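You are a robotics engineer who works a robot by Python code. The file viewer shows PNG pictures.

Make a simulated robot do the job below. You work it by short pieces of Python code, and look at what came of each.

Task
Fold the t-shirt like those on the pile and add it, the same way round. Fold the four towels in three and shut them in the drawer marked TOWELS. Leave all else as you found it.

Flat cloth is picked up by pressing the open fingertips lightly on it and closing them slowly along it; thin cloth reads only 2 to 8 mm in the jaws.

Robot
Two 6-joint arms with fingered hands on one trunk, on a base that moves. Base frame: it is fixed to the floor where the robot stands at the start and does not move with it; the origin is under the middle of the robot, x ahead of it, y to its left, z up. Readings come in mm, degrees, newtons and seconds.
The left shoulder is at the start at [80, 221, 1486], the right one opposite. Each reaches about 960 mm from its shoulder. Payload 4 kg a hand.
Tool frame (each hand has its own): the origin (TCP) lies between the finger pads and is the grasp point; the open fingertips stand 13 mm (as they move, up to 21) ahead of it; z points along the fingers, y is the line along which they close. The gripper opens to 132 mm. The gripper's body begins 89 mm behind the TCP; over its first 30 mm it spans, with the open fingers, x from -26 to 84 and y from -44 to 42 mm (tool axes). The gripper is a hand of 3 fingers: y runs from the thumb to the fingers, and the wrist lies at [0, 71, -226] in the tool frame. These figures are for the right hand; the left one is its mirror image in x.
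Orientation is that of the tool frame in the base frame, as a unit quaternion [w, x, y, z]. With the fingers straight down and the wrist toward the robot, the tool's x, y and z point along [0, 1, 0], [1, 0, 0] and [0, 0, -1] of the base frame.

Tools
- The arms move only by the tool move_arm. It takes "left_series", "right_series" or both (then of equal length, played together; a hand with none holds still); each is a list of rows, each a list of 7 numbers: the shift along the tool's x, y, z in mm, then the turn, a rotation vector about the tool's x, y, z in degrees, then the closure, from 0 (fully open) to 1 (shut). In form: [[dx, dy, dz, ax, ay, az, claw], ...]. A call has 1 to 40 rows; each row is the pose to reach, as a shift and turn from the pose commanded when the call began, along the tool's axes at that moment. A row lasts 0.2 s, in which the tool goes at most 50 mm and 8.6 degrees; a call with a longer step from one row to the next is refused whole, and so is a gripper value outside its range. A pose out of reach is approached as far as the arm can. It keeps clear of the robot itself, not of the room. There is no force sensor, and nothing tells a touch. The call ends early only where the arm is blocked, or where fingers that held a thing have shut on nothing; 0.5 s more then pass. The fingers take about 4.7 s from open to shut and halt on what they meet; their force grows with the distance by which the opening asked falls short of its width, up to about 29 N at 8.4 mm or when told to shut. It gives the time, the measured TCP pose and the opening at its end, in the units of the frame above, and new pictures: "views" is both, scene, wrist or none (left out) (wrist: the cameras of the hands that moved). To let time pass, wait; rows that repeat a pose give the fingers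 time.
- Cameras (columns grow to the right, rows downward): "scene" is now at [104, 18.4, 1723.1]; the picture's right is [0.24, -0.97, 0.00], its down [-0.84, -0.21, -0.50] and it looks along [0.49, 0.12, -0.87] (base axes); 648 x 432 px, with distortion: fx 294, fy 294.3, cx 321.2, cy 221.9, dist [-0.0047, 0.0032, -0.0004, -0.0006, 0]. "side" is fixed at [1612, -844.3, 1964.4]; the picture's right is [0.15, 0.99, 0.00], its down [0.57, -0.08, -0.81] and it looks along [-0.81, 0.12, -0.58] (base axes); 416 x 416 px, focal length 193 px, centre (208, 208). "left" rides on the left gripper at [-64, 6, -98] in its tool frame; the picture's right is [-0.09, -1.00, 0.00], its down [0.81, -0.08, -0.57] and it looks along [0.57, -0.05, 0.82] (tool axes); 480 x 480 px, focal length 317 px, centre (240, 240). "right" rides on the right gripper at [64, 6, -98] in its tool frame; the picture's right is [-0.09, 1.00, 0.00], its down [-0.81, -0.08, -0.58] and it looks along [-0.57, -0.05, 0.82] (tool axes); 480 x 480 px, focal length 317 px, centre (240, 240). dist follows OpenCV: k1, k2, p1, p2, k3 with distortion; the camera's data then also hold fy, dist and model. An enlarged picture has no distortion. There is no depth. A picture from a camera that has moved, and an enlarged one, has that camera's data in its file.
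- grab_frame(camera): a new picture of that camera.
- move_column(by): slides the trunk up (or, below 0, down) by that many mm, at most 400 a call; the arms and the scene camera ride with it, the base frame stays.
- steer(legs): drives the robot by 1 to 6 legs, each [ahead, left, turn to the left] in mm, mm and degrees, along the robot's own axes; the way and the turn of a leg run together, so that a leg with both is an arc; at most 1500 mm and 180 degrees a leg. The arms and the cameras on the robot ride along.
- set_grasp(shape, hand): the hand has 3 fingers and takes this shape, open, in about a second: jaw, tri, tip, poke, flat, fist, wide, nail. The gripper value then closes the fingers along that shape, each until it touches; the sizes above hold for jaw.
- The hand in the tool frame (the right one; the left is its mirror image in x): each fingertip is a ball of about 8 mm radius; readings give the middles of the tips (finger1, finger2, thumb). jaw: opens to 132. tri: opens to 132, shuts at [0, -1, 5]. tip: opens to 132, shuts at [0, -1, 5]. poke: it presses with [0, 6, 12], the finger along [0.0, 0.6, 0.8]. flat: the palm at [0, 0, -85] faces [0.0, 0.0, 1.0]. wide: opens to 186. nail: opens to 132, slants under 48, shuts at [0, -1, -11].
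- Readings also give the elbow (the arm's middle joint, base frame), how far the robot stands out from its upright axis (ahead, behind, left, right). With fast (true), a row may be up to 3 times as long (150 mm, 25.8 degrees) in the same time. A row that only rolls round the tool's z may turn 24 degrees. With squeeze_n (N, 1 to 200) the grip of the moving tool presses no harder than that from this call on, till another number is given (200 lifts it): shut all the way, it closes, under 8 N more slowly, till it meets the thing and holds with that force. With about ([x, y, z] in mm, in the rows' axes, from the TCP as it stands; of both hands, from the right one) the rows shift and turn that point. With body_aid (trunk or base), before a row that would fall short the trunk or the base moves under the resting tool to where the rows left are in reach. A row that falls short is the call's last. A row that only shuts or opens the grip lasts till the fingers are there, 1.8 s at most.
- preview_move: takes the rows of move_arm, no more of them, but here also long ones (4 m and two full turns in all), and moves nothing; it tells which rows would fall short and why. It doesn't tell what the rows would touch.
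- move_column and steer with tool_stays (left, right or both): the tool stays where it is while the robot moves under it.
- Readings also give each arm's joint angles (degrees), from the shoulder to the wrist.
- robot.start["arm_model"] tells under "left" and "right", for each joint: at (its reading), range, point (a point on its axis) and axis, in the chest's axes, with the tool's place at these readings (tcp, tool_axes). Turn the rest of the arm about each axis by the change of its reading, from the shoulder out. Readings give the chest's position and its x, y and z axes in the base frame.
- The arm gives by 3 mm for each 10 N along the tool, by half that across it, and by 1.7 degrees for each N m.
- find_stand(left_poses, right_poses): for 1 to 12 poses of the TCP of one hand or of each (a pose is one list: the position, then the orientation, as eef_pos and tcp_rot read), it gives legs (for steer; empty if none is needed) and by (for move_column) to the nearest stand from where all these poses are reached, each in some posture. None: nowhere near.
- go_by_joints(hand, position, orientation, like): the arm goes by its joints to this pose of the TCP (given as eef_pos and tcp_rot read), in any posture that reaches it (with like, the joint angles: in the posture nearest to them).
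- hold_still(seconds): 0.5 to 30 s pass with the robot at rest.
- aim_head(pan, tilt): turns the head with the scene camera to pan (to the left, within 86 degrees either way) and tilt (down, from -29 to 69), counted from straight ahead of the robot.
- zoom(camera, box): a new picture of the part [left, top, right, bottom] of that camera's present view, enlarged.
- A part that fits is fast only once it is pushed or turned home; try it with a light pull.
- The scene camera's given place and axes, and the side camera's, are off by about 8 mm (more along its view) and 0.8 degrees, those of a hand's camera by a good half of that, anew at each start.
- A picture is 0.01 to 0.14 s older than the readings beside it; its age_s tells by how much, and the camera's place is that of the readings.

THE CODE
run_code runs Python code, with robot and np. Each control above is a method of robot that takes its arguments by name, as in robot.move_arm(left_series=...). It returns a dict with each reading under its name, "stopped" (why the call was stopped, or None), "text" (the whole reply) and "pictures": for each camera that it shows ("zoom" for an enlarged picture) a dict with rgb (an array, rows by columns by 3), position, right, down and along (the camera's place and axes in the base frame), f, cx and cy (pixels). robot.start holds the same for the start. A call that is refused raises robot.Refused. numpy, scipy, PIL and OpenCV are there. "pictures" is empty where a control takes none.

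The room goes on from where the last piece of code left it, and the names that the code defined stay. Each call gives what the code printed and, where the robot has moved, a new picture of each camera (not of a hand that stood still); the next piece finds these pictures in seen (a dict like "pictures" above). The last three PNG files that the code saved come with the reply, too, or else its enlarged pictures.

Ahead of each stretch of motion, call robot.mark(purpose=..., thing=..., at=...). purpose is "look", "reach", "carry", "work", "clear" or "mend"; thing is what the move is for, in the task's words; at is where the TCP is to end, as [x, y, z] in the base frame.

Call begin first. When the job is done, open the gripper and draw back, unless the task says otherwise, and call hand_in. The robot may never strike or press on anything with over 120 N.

Request:
begin()

```text
The code runs in /workdir/runs/start0.
clock: 0.0
left_eef_pos: [475.3, 308.9, 783.1]
left_tcp_rot: [-0.001, 0.707, 0.707, -0.001]
left_gripper_width: 131.8
left_shape: jaw
left_fingertips: [[-11.7, 73.6, 4.9], [12.2, 74.1, 5.9], [-0.2, -75.7, 4.2]]
left_joint angles: [10.7, 18.3, 0.0, 55.5, -7.4, -113.1, -11.1]
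left_elbow: [231.0, 249.0, 1142.0]
right_eef_pos: [411.6, -59.0, 783.2]
right_tcp_rot: [-0.001, 0.707, 0.707, -0.001]
right_gripper_width: 131.8
right_shape: jaw
right_fingertips: [[12.7, 73.4, 5.0], [-12.3, 74.4, 5.4], [-0.2, -75.0, 3.8]]
right_joint angles: [-22.0, 10.7, 0.0, 66.3, 15.2, -114.0, 23.5]
right_elbow: [179.0, -181.0, 1124.0]
trunk travel left (down, up): [-738.0, 102.0]
robot x, y, heading: [-0.9, -2.7, -0.0]
stands out: [610.0, 290.0, 350.0, 310.0]
chest position: [3.5, 0.9, 1485.5]
chest axes: [[1.0, 0.0, -0.0024], [0.0, 1.0, -0.0006], [0.0024, 0.0006, 1.0]]
head pan, tilt: [14.0, 59.8]
at 0 s; pictures: scene, right, left, side
```

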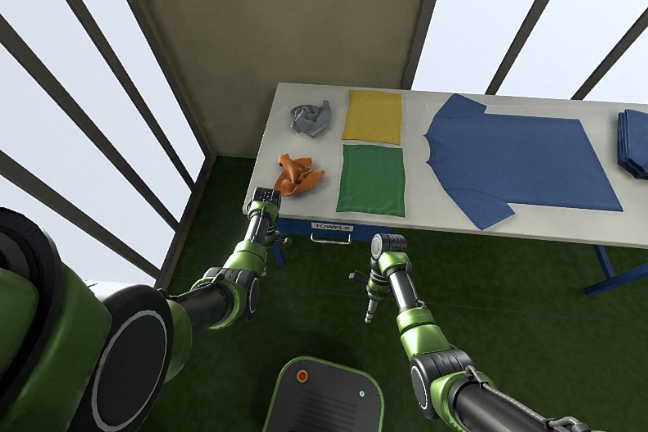

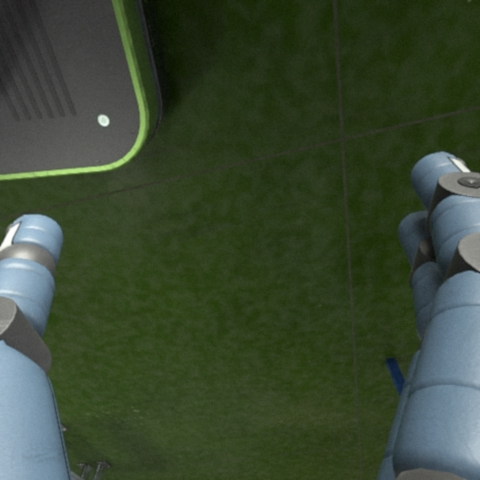

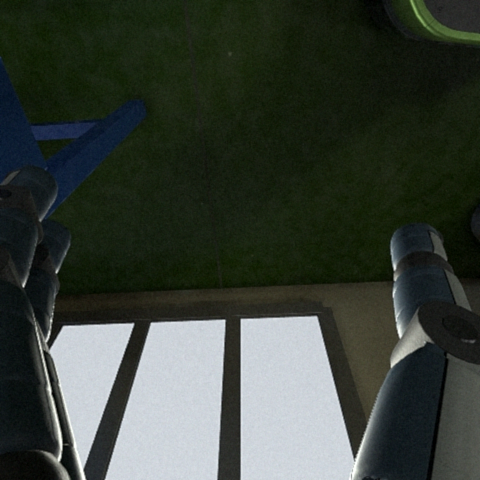

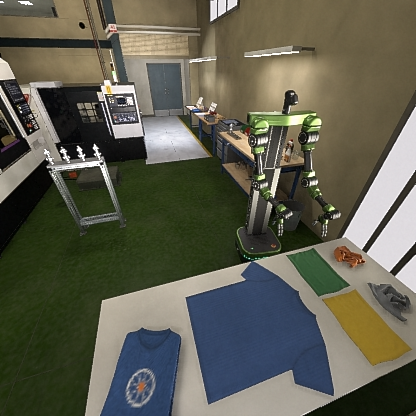

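```python
import numpy as np, json
from PIL import Image
print({k:(v if k not in('pictures','text') else None) for k,v in robot.start.items()})
for k,p in robot.start['pictures'].items():
    print(k,{a:b for a,b in p.items() if a!='rgb'})
z1=robot.zoom(camera='side',box=[80,280,230,416])
z2=robot.zoom(camera='side',box=[170,240,416,416])
z3=robot.zoom(camera='scene',box=[240,70,440,270])
```

```text
{'stopped': None, 'text': None, 'clock': 0.0, 'left_eef_pos': [475.3, 308.9, 783.1], 'left_tcp_rot': [-0.001, 0.707, 0.707, -0.001], 'left_gripper_width': 131.8, 'left_shape': 'jaw', 'left_fingertips': [[-11.7, 73.6, 4.9], [12.2, 74.1, 5.9], [-0.2, -75.7, 4.2]], 'left_joint angles': [10.7, 18.3, 0.0, 55.5, -7.4, -113.1, -11.1], 'left_elbow': [231.0, 249.0, 1142.0], 'right_eef_pos': [411.6, -59.0, 783.2], 'right_tcp_rot': [-0.001, 0.707, 0.707, -0.001], 'right_gripper_width': 131.8, 'right_shape': 'jaw', 'right_fingertips': [[12.7, 73.4, 5.0], [-12.3, 74.4, 5.4], [-0.2, -75.0, 3.8]], 'right_joint angles': [-22.0, 10.7, 0.0, 66.3, 15.2, -114.0, 23.5], 'right_elbow': [179.0, -181.0, 1124.0], 'trunk travel left (down, up)': [-738.0, 102.0], 'robot x, y, heading': [-0.9, -2.7, -0.0], 'stands out': [610.0, 290.0, 350.0, 310.0], 'chest position': [3.5, 0.9, 1485.5], 'chest axes': [[1.0, 0.0, -0.0024], [0.0, 1.0, -0.0006], [0.0024, 0.0006, 1.0]], 'head pan, tilt': [14.0, 59.8], 'pictures': None, 'arm_model': {'left': {'at': [10.69, 18.34, 0.0, 55.55, -7.43, -113.14, -11.14], 'range': [[-107.0, 107.0], [-66.0, 124.0], [0.0, 0.0], [2.0, 147.0], [-164.0, 164.0], [-115.0, 115.0], [-172.0, 172.0]], 'point': [[76.3, 219.9, 104.1], [76.5, 220.0, 0.4], [111.5, 226.6, -106.3], [228.6, 248.7, -343.2], [321.7, 266.3, -409.8], [541.4, 307.8, -473.8], [496.6, 307.8, -527.6]], 'axis': [[-0.0024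, -0.0006, 1.0], [0.1855, -0.9827, -0.0001], [0.0, 0.0, 0.0], [0.1855, -0.9827, -0.0001], [-0.9447, -0.1783, 0.2753], [0.1489, -0.981, -0.1245], [0.64, -0.0004, 0.7684]], 'slides': [False, False, False, False, False, False, False], 'tcp': [471.6, 307.9, -699.7], 'tool_axes': [[-0.0004, 1.0, 0.0008], [1.0, 0.0004, 0.0037], [0.0037, 0.0008, -1.0]]}, 'right': {'at': [-21.95, 10.69, 0.0, 66.26, 15.23, -113.99, 23.47], 'range': [[-107.0, 107.0], [-66.0, 124.0], [0.0, 0.0], [2.0, 147.0], [-164.0, 164.0], [-115.0, 115.0], [-172.0, 172.0]], 'point': [[76.3, -221.8, 103.8], [76.5, -221.7, 0.2], [96.1, -213.8, -110.3], [176.4, -181.6, -361.0], [267.5, -144.9, -422.5], [477.8, -60.1, -474.4], [433.0, -60.1, -528.2]], 'axis': [[0.0024, 0.0006, -1.0], [0.3738, -0.9275, 0.0003], [0.0, 0.0, 0.0], [0.3738, -0.9275, 0.0003], [0.9041, 0.3643, -0.2235], [0.3063, -0.917, -0.2557], [-0.6399, 0.0006, -0.7684]], 'slides': [False, False, False, False, False, False, False], 'tcp': [407.9, -59.9, -700.3], 'tool_axes': [[-0.0003, 1.0, 0.001], [1.0, 0.0003, 0.0037], [0.0037, 0.001, -1.0]]}}}
scene {'position': array([ 104. ,   18.4, 1723.1]), 'right': array([ 0.2413, -0.9705,  0.    ]), 'down': array([-0.8403, -0.2089, -0.5002]), 'along': array([ 0.4854,  0.1207, -0.8659]), 'f': 294.0, 'cx': 321.2, 'cy': 221.9, 'fy': 294.3, 'dist': array([-0.0047,  0.0032, -0.0004, -0.0006,  0.    ]), 'model': 'radial', 'age_s': 0.121}
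right {'position': array([417.3,   5.6, 881.3]), 'right': array([ 0.9956, -0.0933, -0.002 ]), 'down': array([-0.0752, -0.815 ,  0.5747]), 'along': array([-0.0553, -0.572 , -0.8184]), 'f': 316.9, 'cx': 240.0, 'cy': 240.0, 'age_s': 0.112}
left {'position': array([481.8, 244.9, 879.9]), 'right': array([-0.9958, -0.0923,  0.0018]), 'down': array([-0.0745,  0.8141,  0.5759]), 'along': array([-0.0546,  0.5732, -0.8175]), 'f': 316.9, 'cx': 240.0, 'cy': 240.0, 'age_s': 0.102}
side {'position': array([1612. , -844.3, 1964.4]), 'right': array([0.1464, 0.9892, 0.    ]), 'down': array([ 0.5736, -0.0849, -0.8147]), 'along': array([-0.806 ,  0.1193, -0.5798]), 'f': 193.4, 'cx': 208.0, 'cy': 208.0, 'age_s': 0.118}
at 0 s; pictures: 002_zoom.png, 003_zoom.png, 004_zoom.png
```

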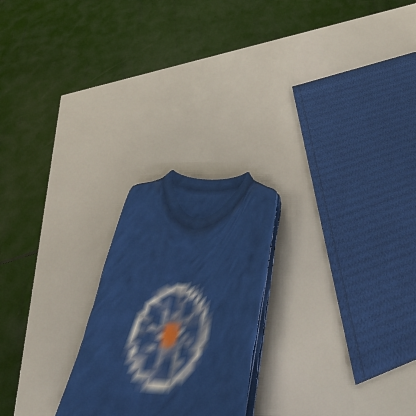

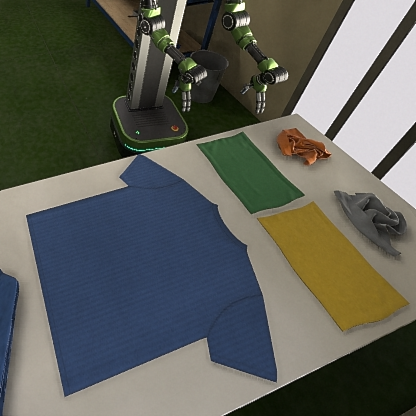

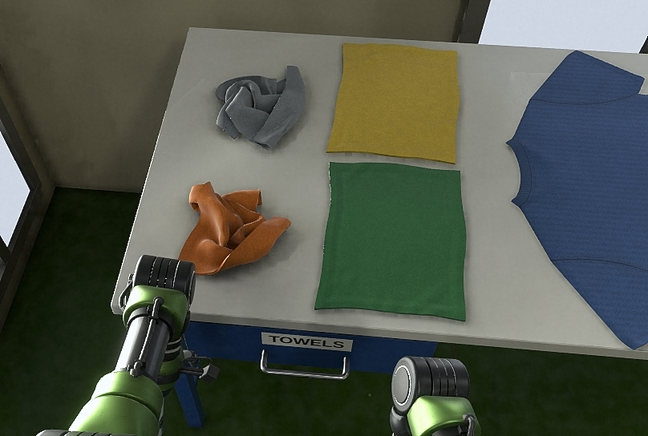

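```python
import cv2
def ray(p,u,v):
    if 'dist' in p and p.get('dist') is not None:
        K=np.array([[p['f'],0,p['cx']],[0,p.get('fy',p['f']),p['cy']],[0,0,1.]])
        xy=cv2.undistortPoints(np.array([[[u,v]]],float),K,np.array(p['dist'],float))[0,0]
    else:
        xy=((u-p['cx'])/p['f'],(v-p['cy'])/p.get('fy',p['f']))
    d=np.array(p['along'])+xy[0]*np.array(p['right'])+xy[1]*np.array(p['down'])
    return np.array(p['position'],float),d/np.linalg.norm(d)
def onz(p,u,v,z):
    o,d=ray(p,u,v); return o+d*(z-o[2])/d[2]
def proj(p,X):
    X=np.atleast_2d(np.array(X,float))-np.array(p['position'])
    x=X@np.array(p['right']);y=X@np.array(p['down']);z=X@np.array(p['along'])
    x=x/z;y=y/z
    if p.get('dist') is not None:
        k1,k2,p1,p2,k3=p['dist'];r2=x*x+y*y;f=1+k1*r2+k2*r2**2+k3*r2**3
        x,y=x*f+2*p1*x*y+p2*(r2+2*x*x),y*f+p1*(r2+2*y*y)+2*p2*x*y
    return np.stack([p['cx']+p['f']*x,p['cy']+p.get('fy',p['f'])*y],-1)
def tri(obs):
    A=np.zeros((3,3));b=np.zeros(3);rs=[]
    for p,u,v in obs:
        o,d=ray(p,u,v);M=np.eye(3)-np.outer(d,d);A+=M;b+=M@o;rs.append((o,M))
    X=np.linalg.solve(A,b)
    return X,[round(float(np.linalg.norm(M@(X-o))),1) for o,M in rs]
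Z=lambda r:r['pictures']['zoom']
np.set_printoptions(precision=1,suppress=True)
s2=Z(z2);s3=Z(z3)
print({a:b for a,b in s2.items() if a!='rgb'},s2['rgb'].shape)
for n,a,b in [('green near left',(315,308),(243,132)),('green near right',(466,320),(197,145)),('green far right',(461,171),(251,213)),('green far left',(331,163),(304,195)),('yel near right',(456,163),(258,219)),('yel near left',(327,152),(314,202)),('yel far right',(457,50),(343,332)),('yel far left',(343,44),(409,304)),('tab near left',(112,308),(296,114))]:
    print(n,*tri([(s3,*a),(s2,*b)]))
robot.zoom(camera='scene',box=[410,70,648,250])
robot.zoom(camera='side',box=[70,310,210,416])
```

```text
{'position': array([1612. , -844.3, 1964.4]), 'right': array([0.1, 1. , 0. ]), 'down': array([ 0.6, -0.1, -0.8]), 'along': array([-0.8,  0.1, -0.6]), 'f': 327.1, 'cx': 64.3, 'cy': 64.3, 'age_s': 0.118} (416, 416, 3)
green near left [679.2 118.5 818.4] [18.2, 18.2]
green near right [ 716.4 -128.2  817.3] [18.6, 18.6]
green far right [1050.   -85.7  818.2] [18.7, 18.7]
green far left [1014.   160.4  816.2] [18.8, 18.8]
yel near right [1073.1  -73.7  815.1] [19.8, 19.8]
yel near left [1044.8  175.8  814.2] [20.5, 20.5]
yel far right [1411.7  -41.5  816.5] [17.0, 17.0]
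yel far left [1381.3  208.3  812. ] [18.7, 18.7]
tab near left [603.6 454.6 808.8] [19.4, 19.4]
at 0 s; pictures: 005_zoom.png, 006_zoom.png
```

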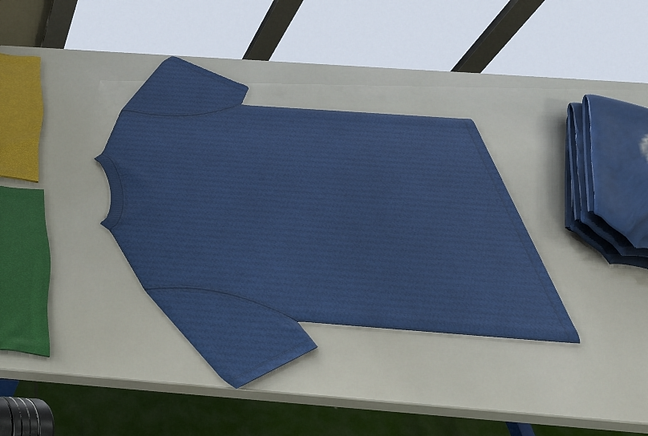

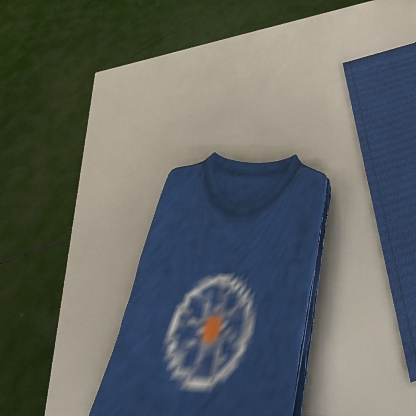

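```python
S0=robot.start['pictures']['scene']; SIDE=robot.start['pictures']['side']
s5=robot.zoom(camera='scene',box=[410,70,648,250])['pictures']['zoom']
za=Z(robot.zoom(camera='scene',box=[380,70,500,150]))
robot.mark(purpose='look',thing='pile of t-shirts',at=[411,-59,783])
r=robot.aim_head(pan=-38,tilt=42)
S1=r['pictures']['scene']
print({a:b for a,b in S1.items() if a!='rgb'})
```

```text
{'position': array([ 106.2,  -55.3, 1748.9]), 'right': array([-0.6, -0.8,  0. ]), 'down': array([-0.5,  0.4, -0.7]), 'along': array([ 0.6, -0.5, -0.7]), 'f': 294.0, 'cx': 321.2, 'cy': 221.9, 'fy': 294.3, 'dist': array([-0.,  0., -0., -0.,  0.]), 'model': 'radial', 'age_s': 0.096}
at 2 s; pictures: scene, side, 007_zoom.png, 008_zoom.png
```

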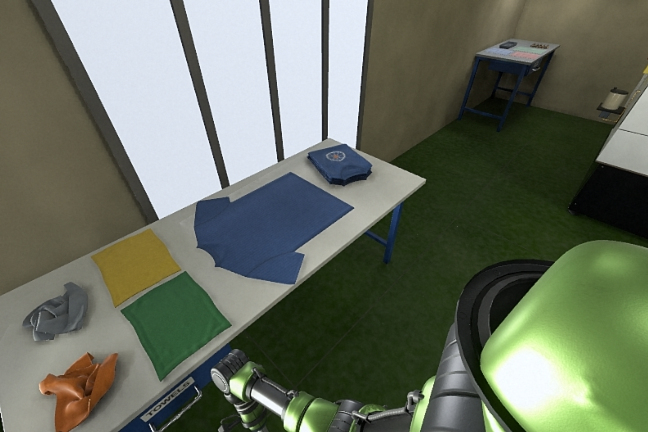

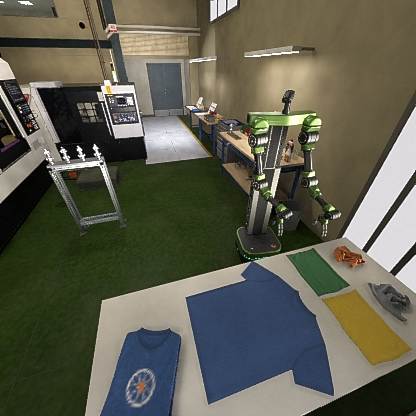

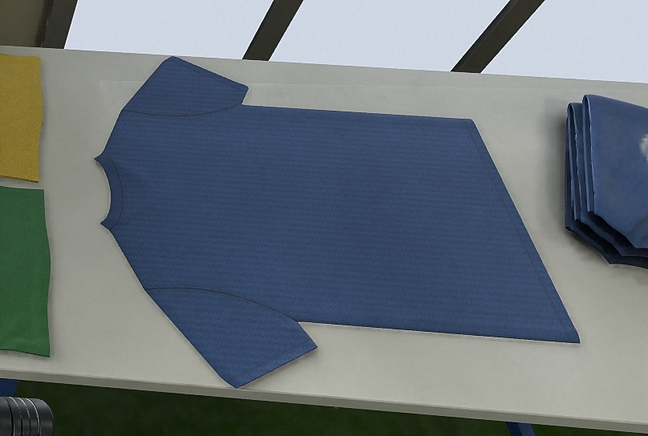

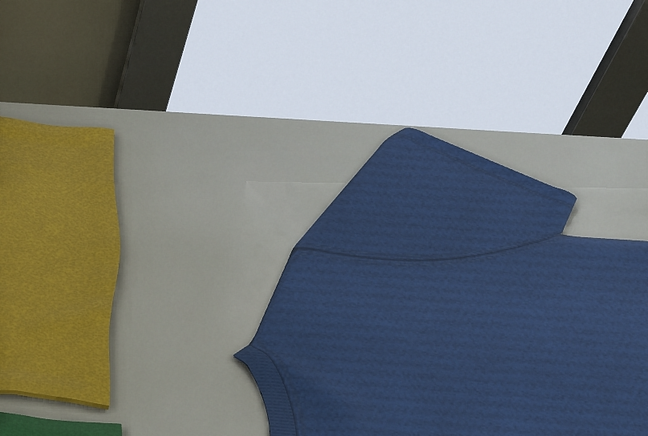

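```python
zp=Z(robot.zoom(camera='scene',box=[290,130,390,197]))
zq=Z(robot.zoom(camera='scene',box=[170,130,440,310]))
zr=Z(robot.zoom(camera='side',box=[90,316,190,416]))
```

```text
at 2 s; pictures: 011_zoom.png, 012_zoom.png, 013_zoom.png
```

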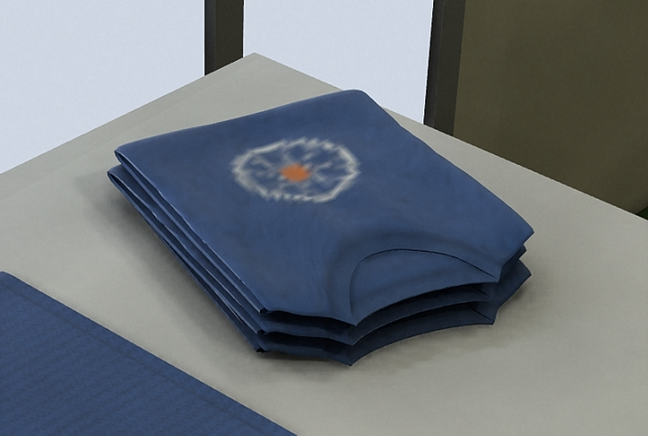

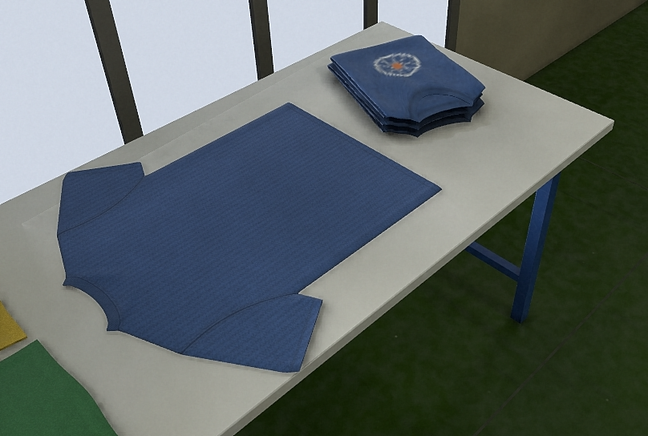

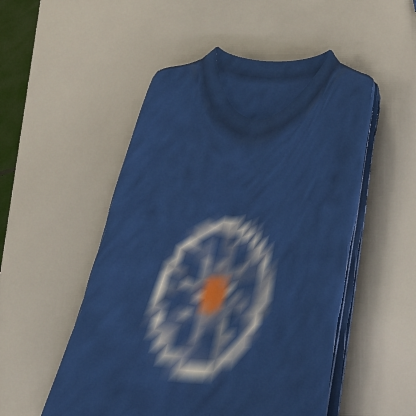

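```python
from scipy.optimize import least_squares
from scipy.spatial.transform import Rotation as Rot
np.set_printoptions(precision=3,suppress=True)
def fix(p,e):
    q=dict(p);R=np.stack([p['right'],p['down'],p['along']],1).astype(float)
    u,_,vt=np.linalg.svd(R);R=u@vt
    q['position']=np.array(p['position'])+R@e[:3]
    R2=R@Rot.from_rotvec(np.radians(e[3:6])).as_matrix()
    q['right'],q['down'],q['along']=R2[:,0],R2[:,1],R2[:,2]
    return q
Z1=Z(z1)
feat={
'hemN':[('c',s5,580,342),('c',zq,441,188),('s',s2,27,215)],
'hemF':[('c',s5,472,119),('c',zq,289,102),('s',s2,65,396)],
'slNt':[('c',s5,236,388),('c',zq,299,372),('s',s2,140,153)],
'slNb':[('c',s5,317,347),('c',zq,322,299),('s',s2,120,177)],
'apN':[('c',s5,298,321),('c',zq,298,293),('s',s2,129,187)],
'slFt':[('c',s5,174,56),('c',zq,66,172),('s',s2,276,381)],
'slFb':[('c',s5,248,88),('c',zq,140,162),('s',s2,211,361)],
'colN':[('c',s5,101,224),('c',zq,107,330),('s',s2,217,205)],
'colF':[('c',s5,95,158),('c',zq,63,283),('s',s2,247,245)],
'tNR':[('c',zq,614,122),('s',Z1,62,96)],
'tNL':[('c',s3,112,308),('s',s2,296,114)],
'gNL':[('c',s3,315,308),('s',s2,243,132)],'gNR':[('c',s3,466,320),('s',s2,197,145)],
'gFR':[('c',s3,461,171),('s',s2,251,213)],'gFL':[('c',s3,331,163),('s',s2,304,195)],
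'yNR':[('c',s3,456,163),('s',s2,258,219)],'yNL':[('c',s3,327,152),('s',s2,314,202)],
'yFR':[('c',s3,457,50),('s',s2,343,332)],'yFL':[('c',s3,343,44),('s',s2,409,304)]}
names=list(feat)
def res(x):
    E={'c':x[:6],'s':x[6:12]};zt=x[12];r=[]
    for i,n in enumerate(names):
        X=[x[13+2*i],x[14+2*i],zt+(0 if n[0]=='t' else 3)]
        for k,p,u,v in feat[n]:
            r+=list((proj(fix(p,E[k]),X)[0]-[u,v])/1.0)
    r+=list(x[:12]/np.array([5,5,8,.5,.5,.5]*2))
    return np.array(r)
x0=np.r_[np.zeros(12),815,np.concatenate([onz(feat[n][0][1],*feat[n][0][2:],815)[:2] for n in names])]
sol=least_squares(res,x0);x=sol.x
print(x[:6],x[6:12],x[12],np.sqrt(np.mean(sol.fun**2)),np.sqrt(np.diag(np.linalg.inv(sol.jac.T@sol.jac)))[:15])
for i,n in enumerate(names):print(n,x[13+2*i:15+2*i].round(0))
EC,ES,ZT=x[:6].copy(),x[6:12].copy(),x[12]
print('tFR',onz(fix(zq,EC),381,22,ZT),'tFL',onz(fix(s3,EC),189,28,ZT))
```

```text
[-6.024 -2.309  5.197  0.401 -0.626 -0.327] [-1.143  0.855  3.138 -0.328 -0.431  0.038] 802.9265001185695 0.5390881976056711 [3.023 3.731 3.796 0.145 0.166 0.176 4.577 4.504 7.29  0.277 0.15  0.214
 7.583 6.213 4.99 ]
hemN [ 943. -895.]
hemF [1431. -825.]
slNt [ 731. -393.]
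slNb [ 836. -512.]
apN [ 878. -487.]
slFt [1482. -283.]
slFb [1421. -426.]
colN [1003. -179.]
colF [1158. -157.]
tNR [  888. -1406.]
tNL [600. 459.]
gNL [682. 124.]
gNR [ 721. -124.]
gFR [1056.  -77.]
gFL [1016.  170.]
yNR [1077.  -65.]
yNL [1045.  185.]
yFR [1416.  -28.]
yFL [1382.  222.]
tFR [ 1640.538 -1285.838   802.927] tFL [1355.273  578.125  802.927]
at 2 s; pictures: none, as the robot has not moved
```

```python
TH=np.radians(8.85);TO=np.array([600.,459.])
U=np.array([np.cos(TH),np.sin(TH),0]);V=np.array([np.sin(TH),-np.cos(TH),0]) # V: to the right along table
def T2B(u,v,z=None): return np.array([*(TO+u*U[:2]+v*V[:2]),ZT if z is None else z])
def B2T(X): X=np.array(X,float);d=X[...,:2]-TO; return np.stack([d@U[:2],d@V[:2]],-1)
def ortho(p,u0,u1,v0,v1,z=None,s=1.0,grid=50):
    z=ZT+2 if z is None else z
    us=u1-np.arange(int((u1-u0)*s))/s;vs=v0+np.arange(int((v1-v0)*s))/s
    UU,VV=np.meshgrid(us,vs,indexing='ij')
    X=np.stack([TO[0]+UU*U[0]+VV*V[0],TO[1]+UU*U[1]+VV*V[1],np.full_like(UU,z)],-1).reshape(-1,3)
    uv=proj(p,X).reshape(*UU.shape,2).astype(np.float32)
    im=cv2.remap(np.ascontiguousarray(p['rgb']),uv[...,0],uv[...,1],cv2.INTER_CUBIC)
    if grid:
        ov=im.copy()
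        for u in range(int(np.ceil(u0/grid))*grid,int(u1),grid):
            y=int(round((u1-u)*s));cv2.line(ov,(0,y),(im.shape[1],y),(255,255,255),1)
        for v in range(int(np.ceil(v0/grid))*grid,int(v1),grid):
            xx=int(round((v-v0)*s));cv2.line(ov,(xx,0),(xx,im.shape[0]),(255,255,255),1)
        im=cv2.addWeighted(im,.78,ov,.22,0)
        for u in range(int(np.ceil(u0/grid))*grid,int(u1),grid):
            cv2.putText(im,str(u),(2,int((u1-u)*s)-2),0,.38,(255,60,60),1)
        for v in range(int(np.ceil(v0/grid))*grid,int(v1),grid):
            if s*grid>=40 or v%(2*grid)==0: cv2.putText(im,str(v),(int((v-v0)*s)+2,12),0,.38,(255,60,60),1)
    return im
def save(im,n): Image.fromarray(im).save(n)
save(ortho(fix(s3,EC),-80,820,-50,750),'o1.png')
save(ortho(fix(zq,EC),-80,820,600,1950,s=.9),'o2.png')
save(ortho(fix(SIDE,ES),-80,820,-50,1950,s=.6),'o3.png')
for i,n in enumerate(names):print(n,B2T(x[13+2*i:15+2*i]).round(0))
# pile
zpf=fix(zp,EC);zrf=fix(zr,ES)
for n,a,b in [('colL',(354,324),(332,49)),('colR',(500,281),(217,46)),('shR',(534,231),(157,71)),('shL',(262,311),(373,78)),('dot',(295,173),(213,295))]:
    X,e=tri([(zpf,*a),(zrf,*b)]);print(n,B2T(X).round(0),X[2].round(0),e)
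for a in [(115,151),(358,90)]: print(B2T(onz(zpf,*a,ZT+55)))
```

```text
hemN [ 131. 1391.]
hemF [ 624. 1396.]
slNt [ -2. 862.]
slNb [ 84. 996.]
apN [129. 978.]
slFt [758. 869.]
slFb [ 675. 1001.]
colN [300. 692.]
colF [456. 695.]
tNR [  -3. 1887.]
tNL [-0. -0.]
gNL [ 29. 343.]
gNR [ 30. 595.]
gFR [368. 600.]
gFL [367. 349.]
yNR [391. 591.]
yNL [398. 339.]
yFR [732. 607.]
yFL [737. 354.]
colL [ 294. 1508.] 844.0 [0.9, 0.9]
colR [ 247. 1649.] 843.0 [0.4, 0.4]
shR [ 262. 1718.] 857.0 [0.9, 0.9]
shL [ 351. 1460.] 856.0 [5.6, 5.6]
dot [ 496. 1658.] 850.0 [0.7, 0.7]
[ 639.006 1559.123]
[ 552.344 1815.332]
at 2 s; pictures: o1.png, o2.png, o3.png
```

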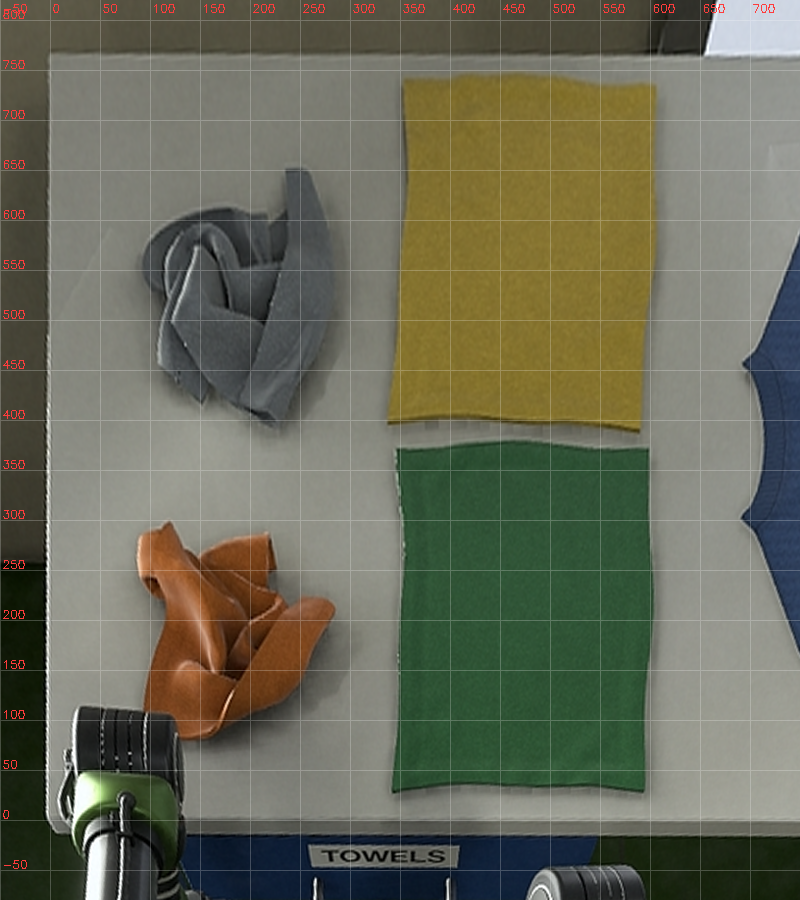

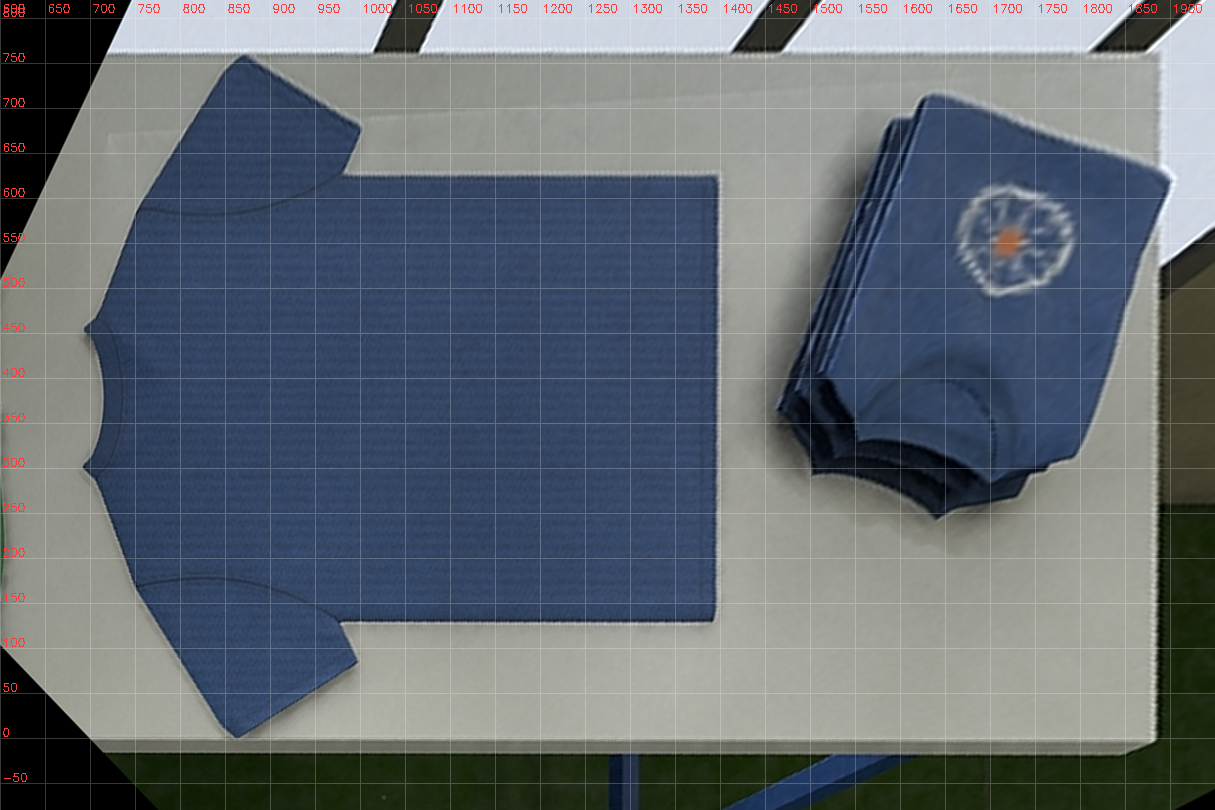

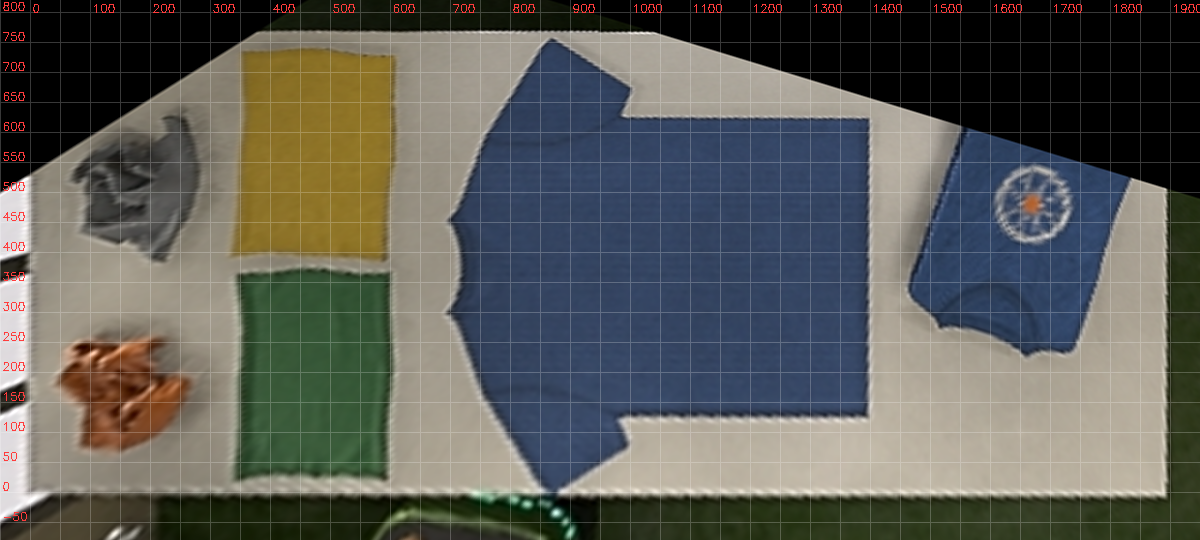

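```python
AM=robot.start['arm_model']
IDX=[0,1,3,4,5,6]
def rotm(a,t):
    a=np.array(a,float);a=a/np.linalg.norm(a);K=np.array([[0,-a[2],a[1]],[a[2],0,-a[0]],[-a[1],a[0],0]])
    return np.eye(3)+np.sin(t)*K+(1-np.cos(t))*K@K
def fk(h,q,full=False):
    m=AM[h];R=np.eye(3);t=np.zeros(3);ax=[];pt=[]
    for i in IDX:
        a=np.array(m['axis'][i]);p=np.array(m['point'][i])
        ax.append(R@a);pt.append(R@p+t)
        Ri=rotm(a,np.radians(q[i]-m['at'][i]));ti=p-Ri@p
        t=R@ti+t;R=R@Ri
    P=R@np.array(m['tcp'])+t;RR=R@np.array(m['tool_axes']).T
    return (P,RR,np.array(ax),np.array(pt)) if full else (P,RR)
def ik(h,P,R,q0,it=60):
    m=AM[h];q=np.array(q0,float);lo,hi=np.array(m['range']).T
    for k in range(it):
        p,r,ax,pt=fk(h,q,True)
        u_,_,vt=np.linalg.svd(R@r.T)
        e=np.r_[P-p,200*Rot.from_matrix(u_@vt).as_rotvec()]
        if np.linalg.norm(e)<.05:break
        J=np.concatenate([np.cross(ax,p-pt).T,200*ax.T])
        d=J.T@np.linalg.solve(J@J.T+25*np.eye(6),e)
        d*=min(1,.3/np.abs(d).max())
        q[IDX]+=np.degrees(d);q=np.clip(q,lo,hi)
    return q,np.linalg.norm(e)
def margin(h,q):
    lo,hi=np.array(AM[h]['range']).T
    return np.minimum(q-lo,hi-q)[IDX].min()
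def q2R(q): return Rot.from_quat([q[1],q[2],q[3],q[0]]).as_matrix()
def R2q(R): q=Rot.from_matrix(R).as_quat();return [float(q[3]),float(q[0]),float(q[1]),float(q[2])]
print(fk('left',AM['left']['at']))
robot.zoom(camera='side',box=[200,85,380,265])
robot.zoom(camera='scene',box=[90,340,240,432])
s0f=fix(S0,EC)
for z in (200,250,300): print(z,onz(s0f,330,357,z),onz(s0f,384,400,z))
# drawer handle from two head poses
S1f=fix(S1,EC)
```

```text
(array([ 471.6,  307.9, -699.7]), array([[-0.   ,  1.   ,  0.004],
       [ 1.   ,  0.   ,  0.001],
       [ 0.001,  0.004, -1.   ]]))
200 [262.491  32.922 200.   ] [ 153.239 -239.71   200.   ]
250 [257.375  32.673 250.   ] [ 151.718 -230.989  250.   ]
300 [252.26   32.425 300.   ] [ 150.198 -222.269  300.   ]
at 2 s; pictures: 014_zoom.png, 015_zoom.png
```

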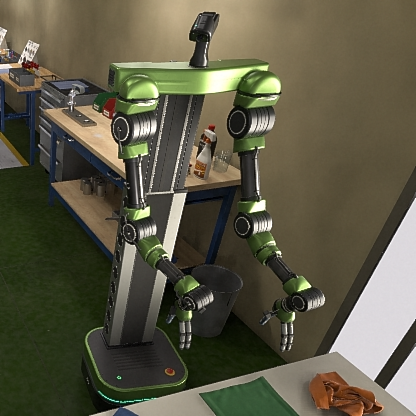

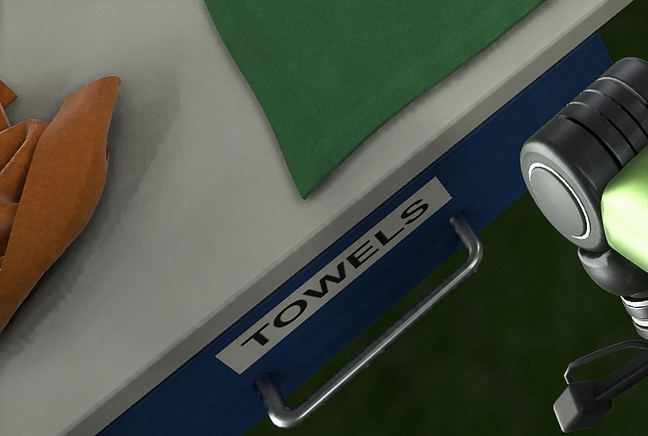

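```python
zc=fix(Z(robot.zoom(camera='side',box=[200,85,380,265])),ES)
for z in (220,260,300):
    print(z,[onz(zc,*a,z).round(0) for a in [(106,348),(150,342),(160,335),(130,397),(185,375)]])
print('button',tri([(zc,168,372),(s0f,302,376)]))
def Rt(yaw,lean=0,ld=0,th=None):
    """tool z down; yaw: direction of tool y relative to table depth (ccw deg); lean: fingers tip toward direction ld (deg rel. table depth)"""
    th=TH if th is None else th
    a=th+np.radians(yaw);y=np.array([np.cos(a),np.sin(a),0]);z=np.array([0,0,-1.]);x=np.cross(y,z)
    R=np.stack([x,y,z],1);b=th+np.radians(ld);d=np.array([np.cos(b),np.sin(b),0])
    return rotm(np.cross(z,d),np.radians(lean))@R
seeds={h:[np.array(AM[h]['at'])]+[np.array([0,40,0,60,a,b,c]) for a in(-90,0,90) for b in (-70,70) for c in(-110,0,110)] for h in AM}
def best(h,P,R):
    out=[]
    for s in seeds[h]:
        q,e=ik(h,P,R,s,40)
        if e<1 and not any(np.abs(q-o).max()<3 for o in out): out.append(q)
    return out
for d in (350,550,700,800):
  for yaw in (0,-90,180,90):
    P=np.array([d,-250,ZT+8-1300]);R=Rt(yaw,th=0)
    print(d,yaw,[(q.round(0).astype(int).tolist()) for q in best('right',P,R)])
```

```text
220 [array([-114., -118.,  220.]), array([-125.,  142.,  220.]), array([-172.,  221.,  220.]), array([ 237., -103.,  220.]), array([139., 228., 220.])]
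260 [array([ -75., -134.,  260.]), array([-85., 119., 260.]), array([-131.,  196.,  260.]), array([ 268., -120.,  260.]), array([173., 203., 260.])]
300 [array([ -35., -151.,  300.]), array([-45.,  97., 300.]), array([-90., 172., 300.]), array([ 300., -137.,  300.]), array([207., 179., 300.])]
button (array([148.071, 128.531, 265.676]), [5.7, 5.7])
350 0 []
350 -90 []
350 180 [[8, -26, 0, 137, 5, -72, 172]]
350 90 [[-9, -13, 0, 128, -44, -114, -100], [-9, -13, 0, 128, 136, 114, 80]]
550 0 []
550 -90 [[12, 17, 0, 93, 43, -113, 95], [12, 17, 0, 93, -137, 113, -85]]
550 180 []
550 90 [[-5, 16, 0, 94, -43, -109, -100], [-5, 16, 0, 94, 137, 109, 80]]
700 0 []
700 -90 [[9, 44, 0, 49, 40, -98, 85], [9, 44, 0, 49, -140, 98, -95]]
700 180 []
700 90 [[-4, 42, 0, 52, -40, -96, -90], [-4, 42, 0, 52, 140, 96, 90]]
800 0 []
800 -90 []
800 180 []
800 90 []
at 2 s; pictures: 016_zoom.png
```

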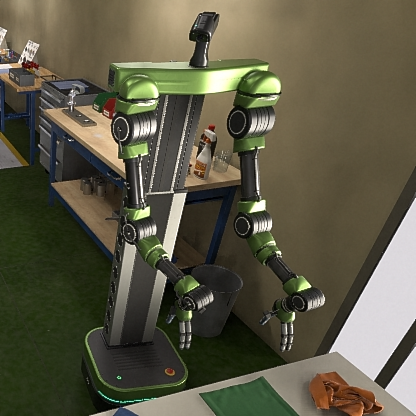

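```python
def ik2(h,P,R,seed=None):
    s=1 if h=='right' else -1
    sd=[seed] if seed is not None else []
    sd+=[np.array([0,30,0,70,30*s,-90,90*s]),np.array([0,0,0,110,10*s,-70,140*s]),np.array([0,30,0,70,0,-90,0]),np.array([0,30,0,70,-30*s,-90,-90*s])]
    bq,be=None,1e9
    for q0 in sd:
        q,e=ik(h,P,R,q0,40)
        if e<be:bq,be=q,e
        if e<.5:break
    return bq,be
for zc_ in (1200,1300,1400,1500):
  for yaw,lean,dz in [(-90,0,0),(-90,15,0),(-90,30,0),(-90,30,200),(-120,0,0),(-150,0,0),(-150,0,200),(0,0,0),(0,25,0)]:
    s='';q=None
    for d in range(200,950,50):
        q,e=ik2('right',np.array([d,-250,ZT+10+dz-zc_]),Rt(yaw,lean,0,th=0),q)
        s+=('%4d'%d if e<1 else '   .')
    print(zc_,'%5d%3d%4d'%(yaw,lean,dz),s)
```

```text
1200   -90  0   0    .   .   .   .   .   .   .   .   .   . 700 750   .   .   .
1200   -90 15   0    .   .   .   .   .   .   . 550 600 650 700 750 800   .   .
1200   -90 30   0    .   .   .   . 400 450 500 550 600 650 700 750 800 850   .
1200   -90 30 200    .   .   .   .   .   .   .   .   .   . 700 750 800 850 900
1200  -120  0   0    .   .   .   .   . 450 500 550 600 650 700 750 800   .   .
1200  -150  0   0    .   .   .   . 400 450 500 550 600 650 700 750 800   .   .
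1200  -150  0 200    .   .   .   .   .   .   .   .   . 650 700 750 800 850   .
1200     0  0   0    .   .   .   .   .   .   .   .   .   .   .   .   .   .   .
1200     0 25   0    .   .   .   .   .   .   .   .   .   .   .   . 800   .   .
1300   -90  0   0    .   .   .   .   .   .   . 550 600 650 700   .   .   .   .
1300   -90 15   0    .   . 300 350 400 450 500 550 600 650 700 750   .   .   .
1300   -90 30   0    .   . 300 350 400 450 500 550 600 650 700 750 800   .   .
1300   -90 30 200    .   .   .   .   .   .   . 550 600 650 700 750 800 850   .
1300  -120  0   0  200 250 300 350 400 450 500 550 600 650 700 750   .   .   .
1300  -150  0   0    . 250 300 350 400 450 500 550 600 650 700 750 800   .   .
1300  -150  0 200    .   .   .   .   .   . 500 550 600 650 700 750 800 850   .
1300     0  0   0    .   .   .   .   .   .   .   .   .   .   .   .   .   .   .
1300     0 25   0    .   .   .   .   .   .   .   .   .   .   . 750   .   .   .
1400   -90  0   0  200 250 300 350 400 450 500 550 600 650   .   .   .   .   .
1400   -90 15   0  200 250 300 350 400 450 500 550 600 650 700   .   .   .   .
1400   -90 30   0    . 250 300 350 400 450 500 550 600 650 700 750   .   .   .
1400   -90 30 200    .   .   .   . 400 450 500 550 600 650 700 750 800 850   .
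1400  -120  0   0  200 250 300 350 400 450 500 550 600 650 700   .   .   .   .
1400  -150  0   0  200 250 300 350 400 450 500 550 600 650 700 750   .   .   .
1400  -150  0 200    .   .   .   . 400 450 500 550 600 650 700 750 800   .   .
1400     0  0   0    .   .   .   .   .   .   .   .   .   .   .   .   .   .   .
1400     0 25   0  200 250 300 350 400   . 500 550 600 650 700   .   .   .   .
1500   -90  0   0  200 250 300 350 400 450 500 550 600   .   .   .   .   .   .
1500   -90 15   0  200 250 300 350 400 450 500 550 600 650   .   .   .   .   .
1500   -90 30   0  200 250 300 350 400 450 500 550 600 650 700   .   .   .   .
1500   -90 30 200    .   . 300 350 400 450 500 550 600 650 700 750 800   .   .
1500  -120  0   0  200 250 300 350 400 450 500 550 600 650   .   .   .   .   .
1500  -150  0   0  200 250 300 350 400 450 500 550 600 650   .   .   .   .   .
1500  -150  0 200    . 250 300 350 400 450 500 550 600 650 700 750 800   .   .
1500     0  0   0    .   .   .   .   .   . 500 550   .   .   .   .   .   .   .
1500     0 25   0  200 250 300 350 400 450 500 550 600 650   .   .   .   .   .
at 2 s; pictures: none, as the robot has not moved
```

```python
from scipy.spatial.transform import Slerp
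from scipy.interpolate import PchipInterpolator
H=('left','right')
st=dict(robot.start); st.update({k:v for k,v in r.items()})
cmd={};claw={'left':0.,'right':0.}
def meas(h): return np.array(st[h+'_eef_pos'],float),q2R(st[h+'_tcp_rot'])
def sync(hs=H):
    for h in hs: cmd[h]=meas(h)
sync()
def upd(r):
    st.update(r)
    if r.get('stopped'):print('STOPPED',r['stopped'])
    return r
def chest(): return np.array(st['chest position'],float),np.array(st['chest axes'],float).T
def P3(X): return np.r_[B2T(X),X[2]-ZT]
def TP(u,v,h=0): return T2B(u,v,ZT+h)
def show():
    for h in H:
        p,R=meas(h);print(h,'uvh',P3(p).round(1),'err',(p-cmd[h][0]).round(1),'w',st[h+'_gripper_width'],'tips',st[h+'_fingertips'],'q',np.round(st[h+'_joint angles']).astype(int).tolist())
    x_,y_,a_=st['robot x, y, heading'];print('robot uv',B2T([x_,y_]).round(0),'hd',round(a_-np.degrees(TH),1),'chest',st['chest position'][2],'t',st['clock'])
def W(w): return float(np.clip(1-w/132.,0,1))
def path(way,vmax=40,wmax=7.5,start=None,ease=True,nmin=1):
    """way: {hand:[(P,R,claw),...]} same count; smooth curve through them; returns per-row poses"""
    hs=list(way);K=len(way[hs[0]])
    pts={h:[(start[h] if start else (*cmd[h],claw[h]))]+list(way[h]) for h in hs}
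    seg=[]
    for k in range(K):
        d=1e-3
        for h in hs:
            a,b=pts[h][k],pts[h][k+1]
            d=max(d,np.linalg.norm(b[0]-a[0])/vmax,np.degrees(Rot.from_matrix(a[1].T@b[1]).magnitude())/wmax,abs(b[2]-a[2])*132/5.5)
        seg.append(d)
    t=np.r_[0,np.cumsum(seg)];N=max(nmin,int(np.ceil(t[-1]+(2 if ease else 0))))
    while True:
        s=np.arange(N+1)/N
        if ease and N>2:
            w=np.minimum(1,np.minimum(np.arange(N)+.7,N-np.arange(N)-.3)/2.2);s=np.r_[0,np.cumsum(w)]/w.sum()
        tt=np.clip(s*t[-1],0,t[-1]);out={};ok=True
        for h in hs:
            Pp=PchipInterpolator(t,np.array([a[0] for a in pts[h]]))(tt)
            Rr=Slerp(t,Rot.from_matrix([a[1] for a in pts[h]]))(tt)
            c=np.interp(tt,t,[a[2] for a in pts[h]])
            if np.linalg.norm(np.diff(Pp,axis=0),axis=1).max()>min(48,vmax*1.25) or np.degrees((Rr[:-1].inv()*Rr[1:]).magnitude()).max()>8.3: ok=False
            out[h]=[(Pp[i],Rr[i].as_matrix(),c[i]) for i in range(1,N+1)]
        if ok:return out
        N+=1
def check(rows,C=None,q0=None,verbose=True):
    c,Rc=chest() if C is None else C;res_={};ok=True;js={}
    for h in rows:
        q=np.array(st[h+'_joint angles'] if q0 is None else q0[h],float);bad=[];mm=999;ez=9999;js[h]=[];dq=0
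        for i,(P,R,_) in enumerate(rows[h]):
            qn,e=ik(h,Rc.T@(P-c),Rc.T@R,q);dq=max(dq,np.abs(qn-q).max());q=qn
            if e>1:bad.append((i,int(e)))
            mm=min(mm,margin(h,q));pt=fk(h,q,True)[3];js[h].append([Rc@a+c for a in (pt[1],pt[2],pt[4])]+[P-R[:,2]*100,P]);ez=min(ez,js[h][-1][1][2])
        res_[h]=q;ok&=not bad
        if verbose:print(h,'n',len(rows[h]),'bad',bad[:12],'margin',round(mm),'dq',round(dq),'elbow h',round(ez-ZT),'end q',q.round(0).astype(int).tolist())
    if len(rows)==2 and verbose:
        dm=1e9
        for a,b in zip(js['left'],js['right']):
            A=np.concatenate([np.linspace(a[i],a[i+1],8) for i in range(4)]);B=np.concatenate([np.linspace(b[i],b[i+1],8) for i in range(4)])
            dm=min(dm,np.linalg.norm(A[:,None]-B[None],axis=2).min())
        print('arm-arm',round(dm))
    return ok,res_
def torows(h,seq):
    p0,R0=cmd[h]
    return [[*map(float,R0.T@(P-p0)),*map(float,np.degrees(Rot.from_matrix(R0.T@R).as_rotvec())),float(np.clip(c,0,1))] for P,R,c in seq]
def play(rows,views=None,**kw):
    n=len(next(iter(rows.values())));i=0
    while i<n:
        m=n-i if n-i<=40 else min(40,(n-i+1)//2 if n-i<=80 else 40)
        while True:
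            rr={h+'_series':torows(h,rows[h][i:i+m]) for h in rows}
            if all(np.linalg.norm(a[3:6])<178 for s in rr.values() for a in s):break
            m-=1
        if views and i+m>=n: kw['views']=views
        r=upd(robot.move_arm(**rr,**kw))
        for h in rows: cmd[h]=rows[h][i+m-1][:2];claw[h]=rows[h][i+m-1][2]
        if r.get('stopped'): print(r['text'][:400]);sync(rows);return r
        i+=m
    return r
def cat(*rs): return {h:sum([r_[h] for r_ in rs],[]) for h in rs[0]}
def last(rows): return {h:rows[h][-1] for h in rows}
def leg(u,v,hd=0):
    x_,y_,a_=st['robot x, y, heading'];a=np.radians(a_);d=T2B(u,v)[:2]-[x_,y_]
    d=np.array([[np.cos(a),np.sin(a)],[-np.sin(a),np.cos(a)]])@d;t=TH+np.radians(hd)-a
    if abs(t)>1e-4:
        M=np.array([[np.sin(t),-(1-np.cos(t))],[1-np.cos(t),np.sin(t)]])/t;d=np.linalg.solve(M,d)
    return [float(d[0]),float(d[1]),float(np.degrees(t))]
def stand(u,v,hd,zc):
    return T2B(u,v,zc)+3.5*U,rotm([0,0,1],TH+np.radians(hd))
def mk(p,t,at): robot.mark(purpose=p,thing=t,at=[float(a) for a in at])
way={'left':[(np.array([400,290,800.]),Rt(50,th=0),W(110)),(np.array([240,260,910.]),Rt(150,th=0),W(46))],
     'right':[(np.array([390,-130,800.]),Rt(-50,th=0),W(110)),(np.array([345,-255,910.]),Rt(-135,th=0),W(46))]}
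rows=path(way);check(rows)
print(robot.preview_move(**{h+'_series':torows(h,rows[h]) for h in H})['text'][:600])
print(leg(-200,1120))
```

```text
left n 23 bad [(2, 4), (3, 9), (4, 11), (5, 11), (6, 8), (7, 3)] margin 0 dq 7 elbow h 306 end q [37, -41, 0, 130, 38, -75, 108]
right n 23 bad [] margin 1 dq 5 elbow h 306 end q [21, -23, 0, 121, 37, -81, 113]
arm-arm 283
left hand would fall short: row 3, 4, 5, 6, 7, 8, 9, 10, 17, 18, 19, 20, 21, 22, 23 (row 3: joint 5 at its end (1 is at the shoulder); short by 6.0 mm and 3.0 degrees; no clear posture reaches the last pose from here; it does with the base 100.0 mm ahead and 0.0 to the left; it does with the tool turned by [14.0, 4.0, 0.0] degrees about the base axes; with body_aid the robot looks for a place from which the rows are in reach)
right hand would fall short: row 23 (row 23: the arm would meet the robot's body; short by 6.0 mm and 3.0 degrees; the last pose is in reach with the trunk moved by -50.0
[522.2586006108542, -718.8448105756831, 8.85]
at 2 s; pictures: scene, side
```

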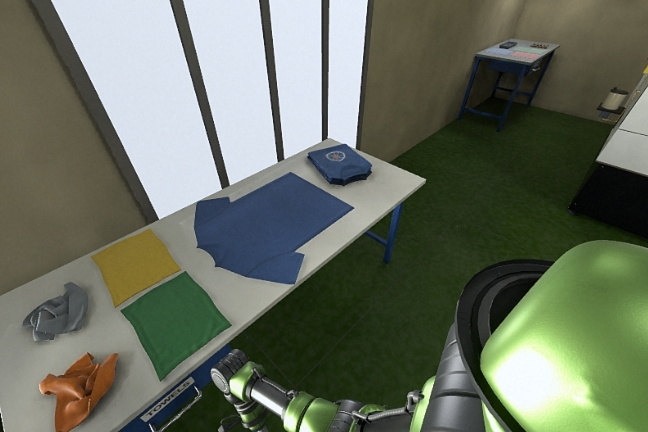

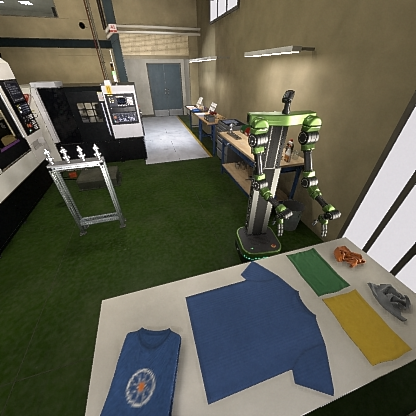

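```python
c,Rc=chest()
for h,i in (('left',15),('left',16),('right',21),('right',22)):
    q=np.array(st[h+'_joint angles'])
    for P,R,_ in rows[h][:i+1]: q,e=ik(h,Rc.T@(P-c),Rc.T@R,q)
    print(h,i,q.round(0),fk(h,q,True)[3][2].round(0))
def fold_way(h,u0,uf,v,yaw0,yaw1,hend=25,lean0=0,lean1=0,leanm=0,k=.88,c=1.):
    r_=uf-u0;out=[]
    for f in (1/6,2/6,3/6,4/6,5/6,1):
        a=np.pi*f;rad=abs(r_)*(1-(1-k)*np.sin(a))
        u=uf-np.sign(r_)*rad*np.cos(a);hh=rad*np.sin(a)+15+(hend-15)*f
        out.append((TP(u,v,hh),Rt(yaw0+(yaw1-yaw0)*f,lean0+(lean1-lean0)*f+leanm*np.sin(a)),c))
    return out
def trial(way,start,C,**kw):
    rows=path(way,start=start,**kw);c,Rc=C;q0={}
    for h in way:
        q0[h],e=ik2(h,Rc.T@(start[h][0]-c),Rc.T@start[h][1]);print(' start',h,q0[h].round(0),round(e),'elbow',fk(h,q0[h],True)[3][2].round(0))
    return check(rows,C,q0)
for d0,zc_,vv in [(250,1450,1120),(280,1420,1120),(280,1450,1150)]:
    print(d0,zc_)
    trial({'left':fold_way('left',30,240,868,150,150),'right':fold_way('right',155,240,1365,-135,-135)},
      {'left':(TP(30,868,15),Rt(150),1),'right':(TP(155,1365,15),Rt(-135),1)},stand(-d0,vv,0,zc_))
```

```text
left 15 [ 29. -21.   0. 110.  39. -97.  79.] [  -9.  171. -363.]
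left 16 [ 31. -24.   0. 113.  40. -93.  84.] [ -25.  159. -357.]
right 21 [ 21. -23.   0. 120.  37. -82. 112.] [ -26. -182. -360.]
right 22 [ 21. -23.   0. 121.  37. -81. 113.] [ -28. -180. -360.]
250 1450
 start left [ 26. -35.   0. 118.  36. -64. 113.] 0 elbow [ -86.  140. -330.]
 start right [ 15. -15.   0. 105.  36. -72. 114.] 0 elbow [  21. -206. -372.]
left n 18 bad [] margin 13 dq 11 elbow h 271 end q [7, 32, 0, 47, 30, -50, 129]
right n 18 bad [] margin 34 dq 4 elbow h 270 end q [9, 11, 0, 79, 34, -68, 119]
arm-arm 367
280 1420
 start left [ 22. -31.   0. 121.  33. -67. 121.] 0 elbow [ -72.  160. -341.]
 start right [ 14. -11.   0. 107.  34. -75. 119.] 0 elbow [  47. -214. -375.]
left n 18 bad [] margin 12 dq 11 elbow h 241 end q [7, 38, 0, 42, 30, -50, 130]
right n 18 bad [] margin 30 dq 4 elbow h 240 end q [9, 15, 0, 78, 33, -71, 122]
arm-arm 396
280 1450
 start left [ 30. -28.   0. 115.  37. -68. 112.] 0 elbow [ -48.  148. -348.]
 start right [  8. -11.   0. 102.  34. -68. 121.] 0 elbow [  42. -216. -375.]
left n 18 bad [] margin 17 dq 14 elbow h 271 end q [9, 45, 0, 25, 37, -43, 119]
right n 18 bad [] margin 37 dq 4 elbow h 270 end q [5, 15, 0, 73, 33, -65, 122]
arm-arm 377
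at 2 s; pictures: none, as the robot has not moved
```

```python
for d0,zc_,vv in [(270,1450,1060),(260,1486,1060)]:
    print(d0,zc_)
    trial({'left':fold_way('left',30,240,868,150,150),'right':fold_way('right',155,240,1365,-135,-135)},
      {'left':(TP(30,868,15),Rt(150),1),'right':(TP(155,1365,15),Rt(-135),1)},stand(-d0,vv,0,zc_))
way={'left':[(np.array([430,280,795.]),Rt(55,12,th=0),W(110)),(np.array([310,190,900.]),Rt(150,th=0),W(46))],
     'right':[(np.array([410,-150,795.]),Rt(-55,10,th=0),W(110)),(np.array([415,-300,900.]),Rt(-135,th=0),W(46))]}
rows=path(way);check(rows)
print(robot.preview_move(**{h+'_series':torows(h,rows[h]) for h in H})['text'][:900])
```

```text
270 1450
 start left [  3. -34.   0. 118.  26. -52. 137.] 0 elbow [-100.  212. -332.]
 start right [ 24.  -9.   0. 100.  38. -78. 107.] 0 elbow [  59. -213. -376.]
left n 18 bad [] margin 14 dq 12 elbow h 271 end q [1, 37, 0, 39, 28, -44, 134]
right n 18 bad [] margin 30 dq 4 elbow h 270 end q [16, 16, 0, 72, 37, -71, 112]
arm-arm 433
260 1486
 start left [  3. -34.   0. 111.  29. -46. 133.] 0 elbow [-100.  212. -332.]
 start right [ 25.  -9.   0.  94.  39. -74. 102.] 0 elbow [  56. -211. -376.]
left n 18 bad [] margin 18 dq 14 elbow h 307 end q [1, 40, 0, 27, 34, -36, 127]
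right n 18 bad [] margin 34 dq 4 elbow h 306 end q [16, 16, 0, 66, 38, -66, 108]
arm-arm 430
left n 23 bad [] margin 2 dq 11 elbow h 306 end q [2, -33, 0, 125, 23, -59, 142]
right n 23 bad [] margin 2 dq 5 elbow h 306 end q [24, -10, 0, 109, 37, -84, 112]
arm-arm 364
every row is in reach
left fingertips at the last pose, as now bent (base frame): [[251.0, 236.0, 895.0], [239.0, 216.0, 895.0], [374.0, 152.0, 896.0]]
right fingertips at the last pose, as now bent (base frame): [[370.0, -361.0, 896.0], [353.0, -344.0, 895.0], [467.0, -247.0, 897.0]]
at 2 s; pictures: scene, side
```

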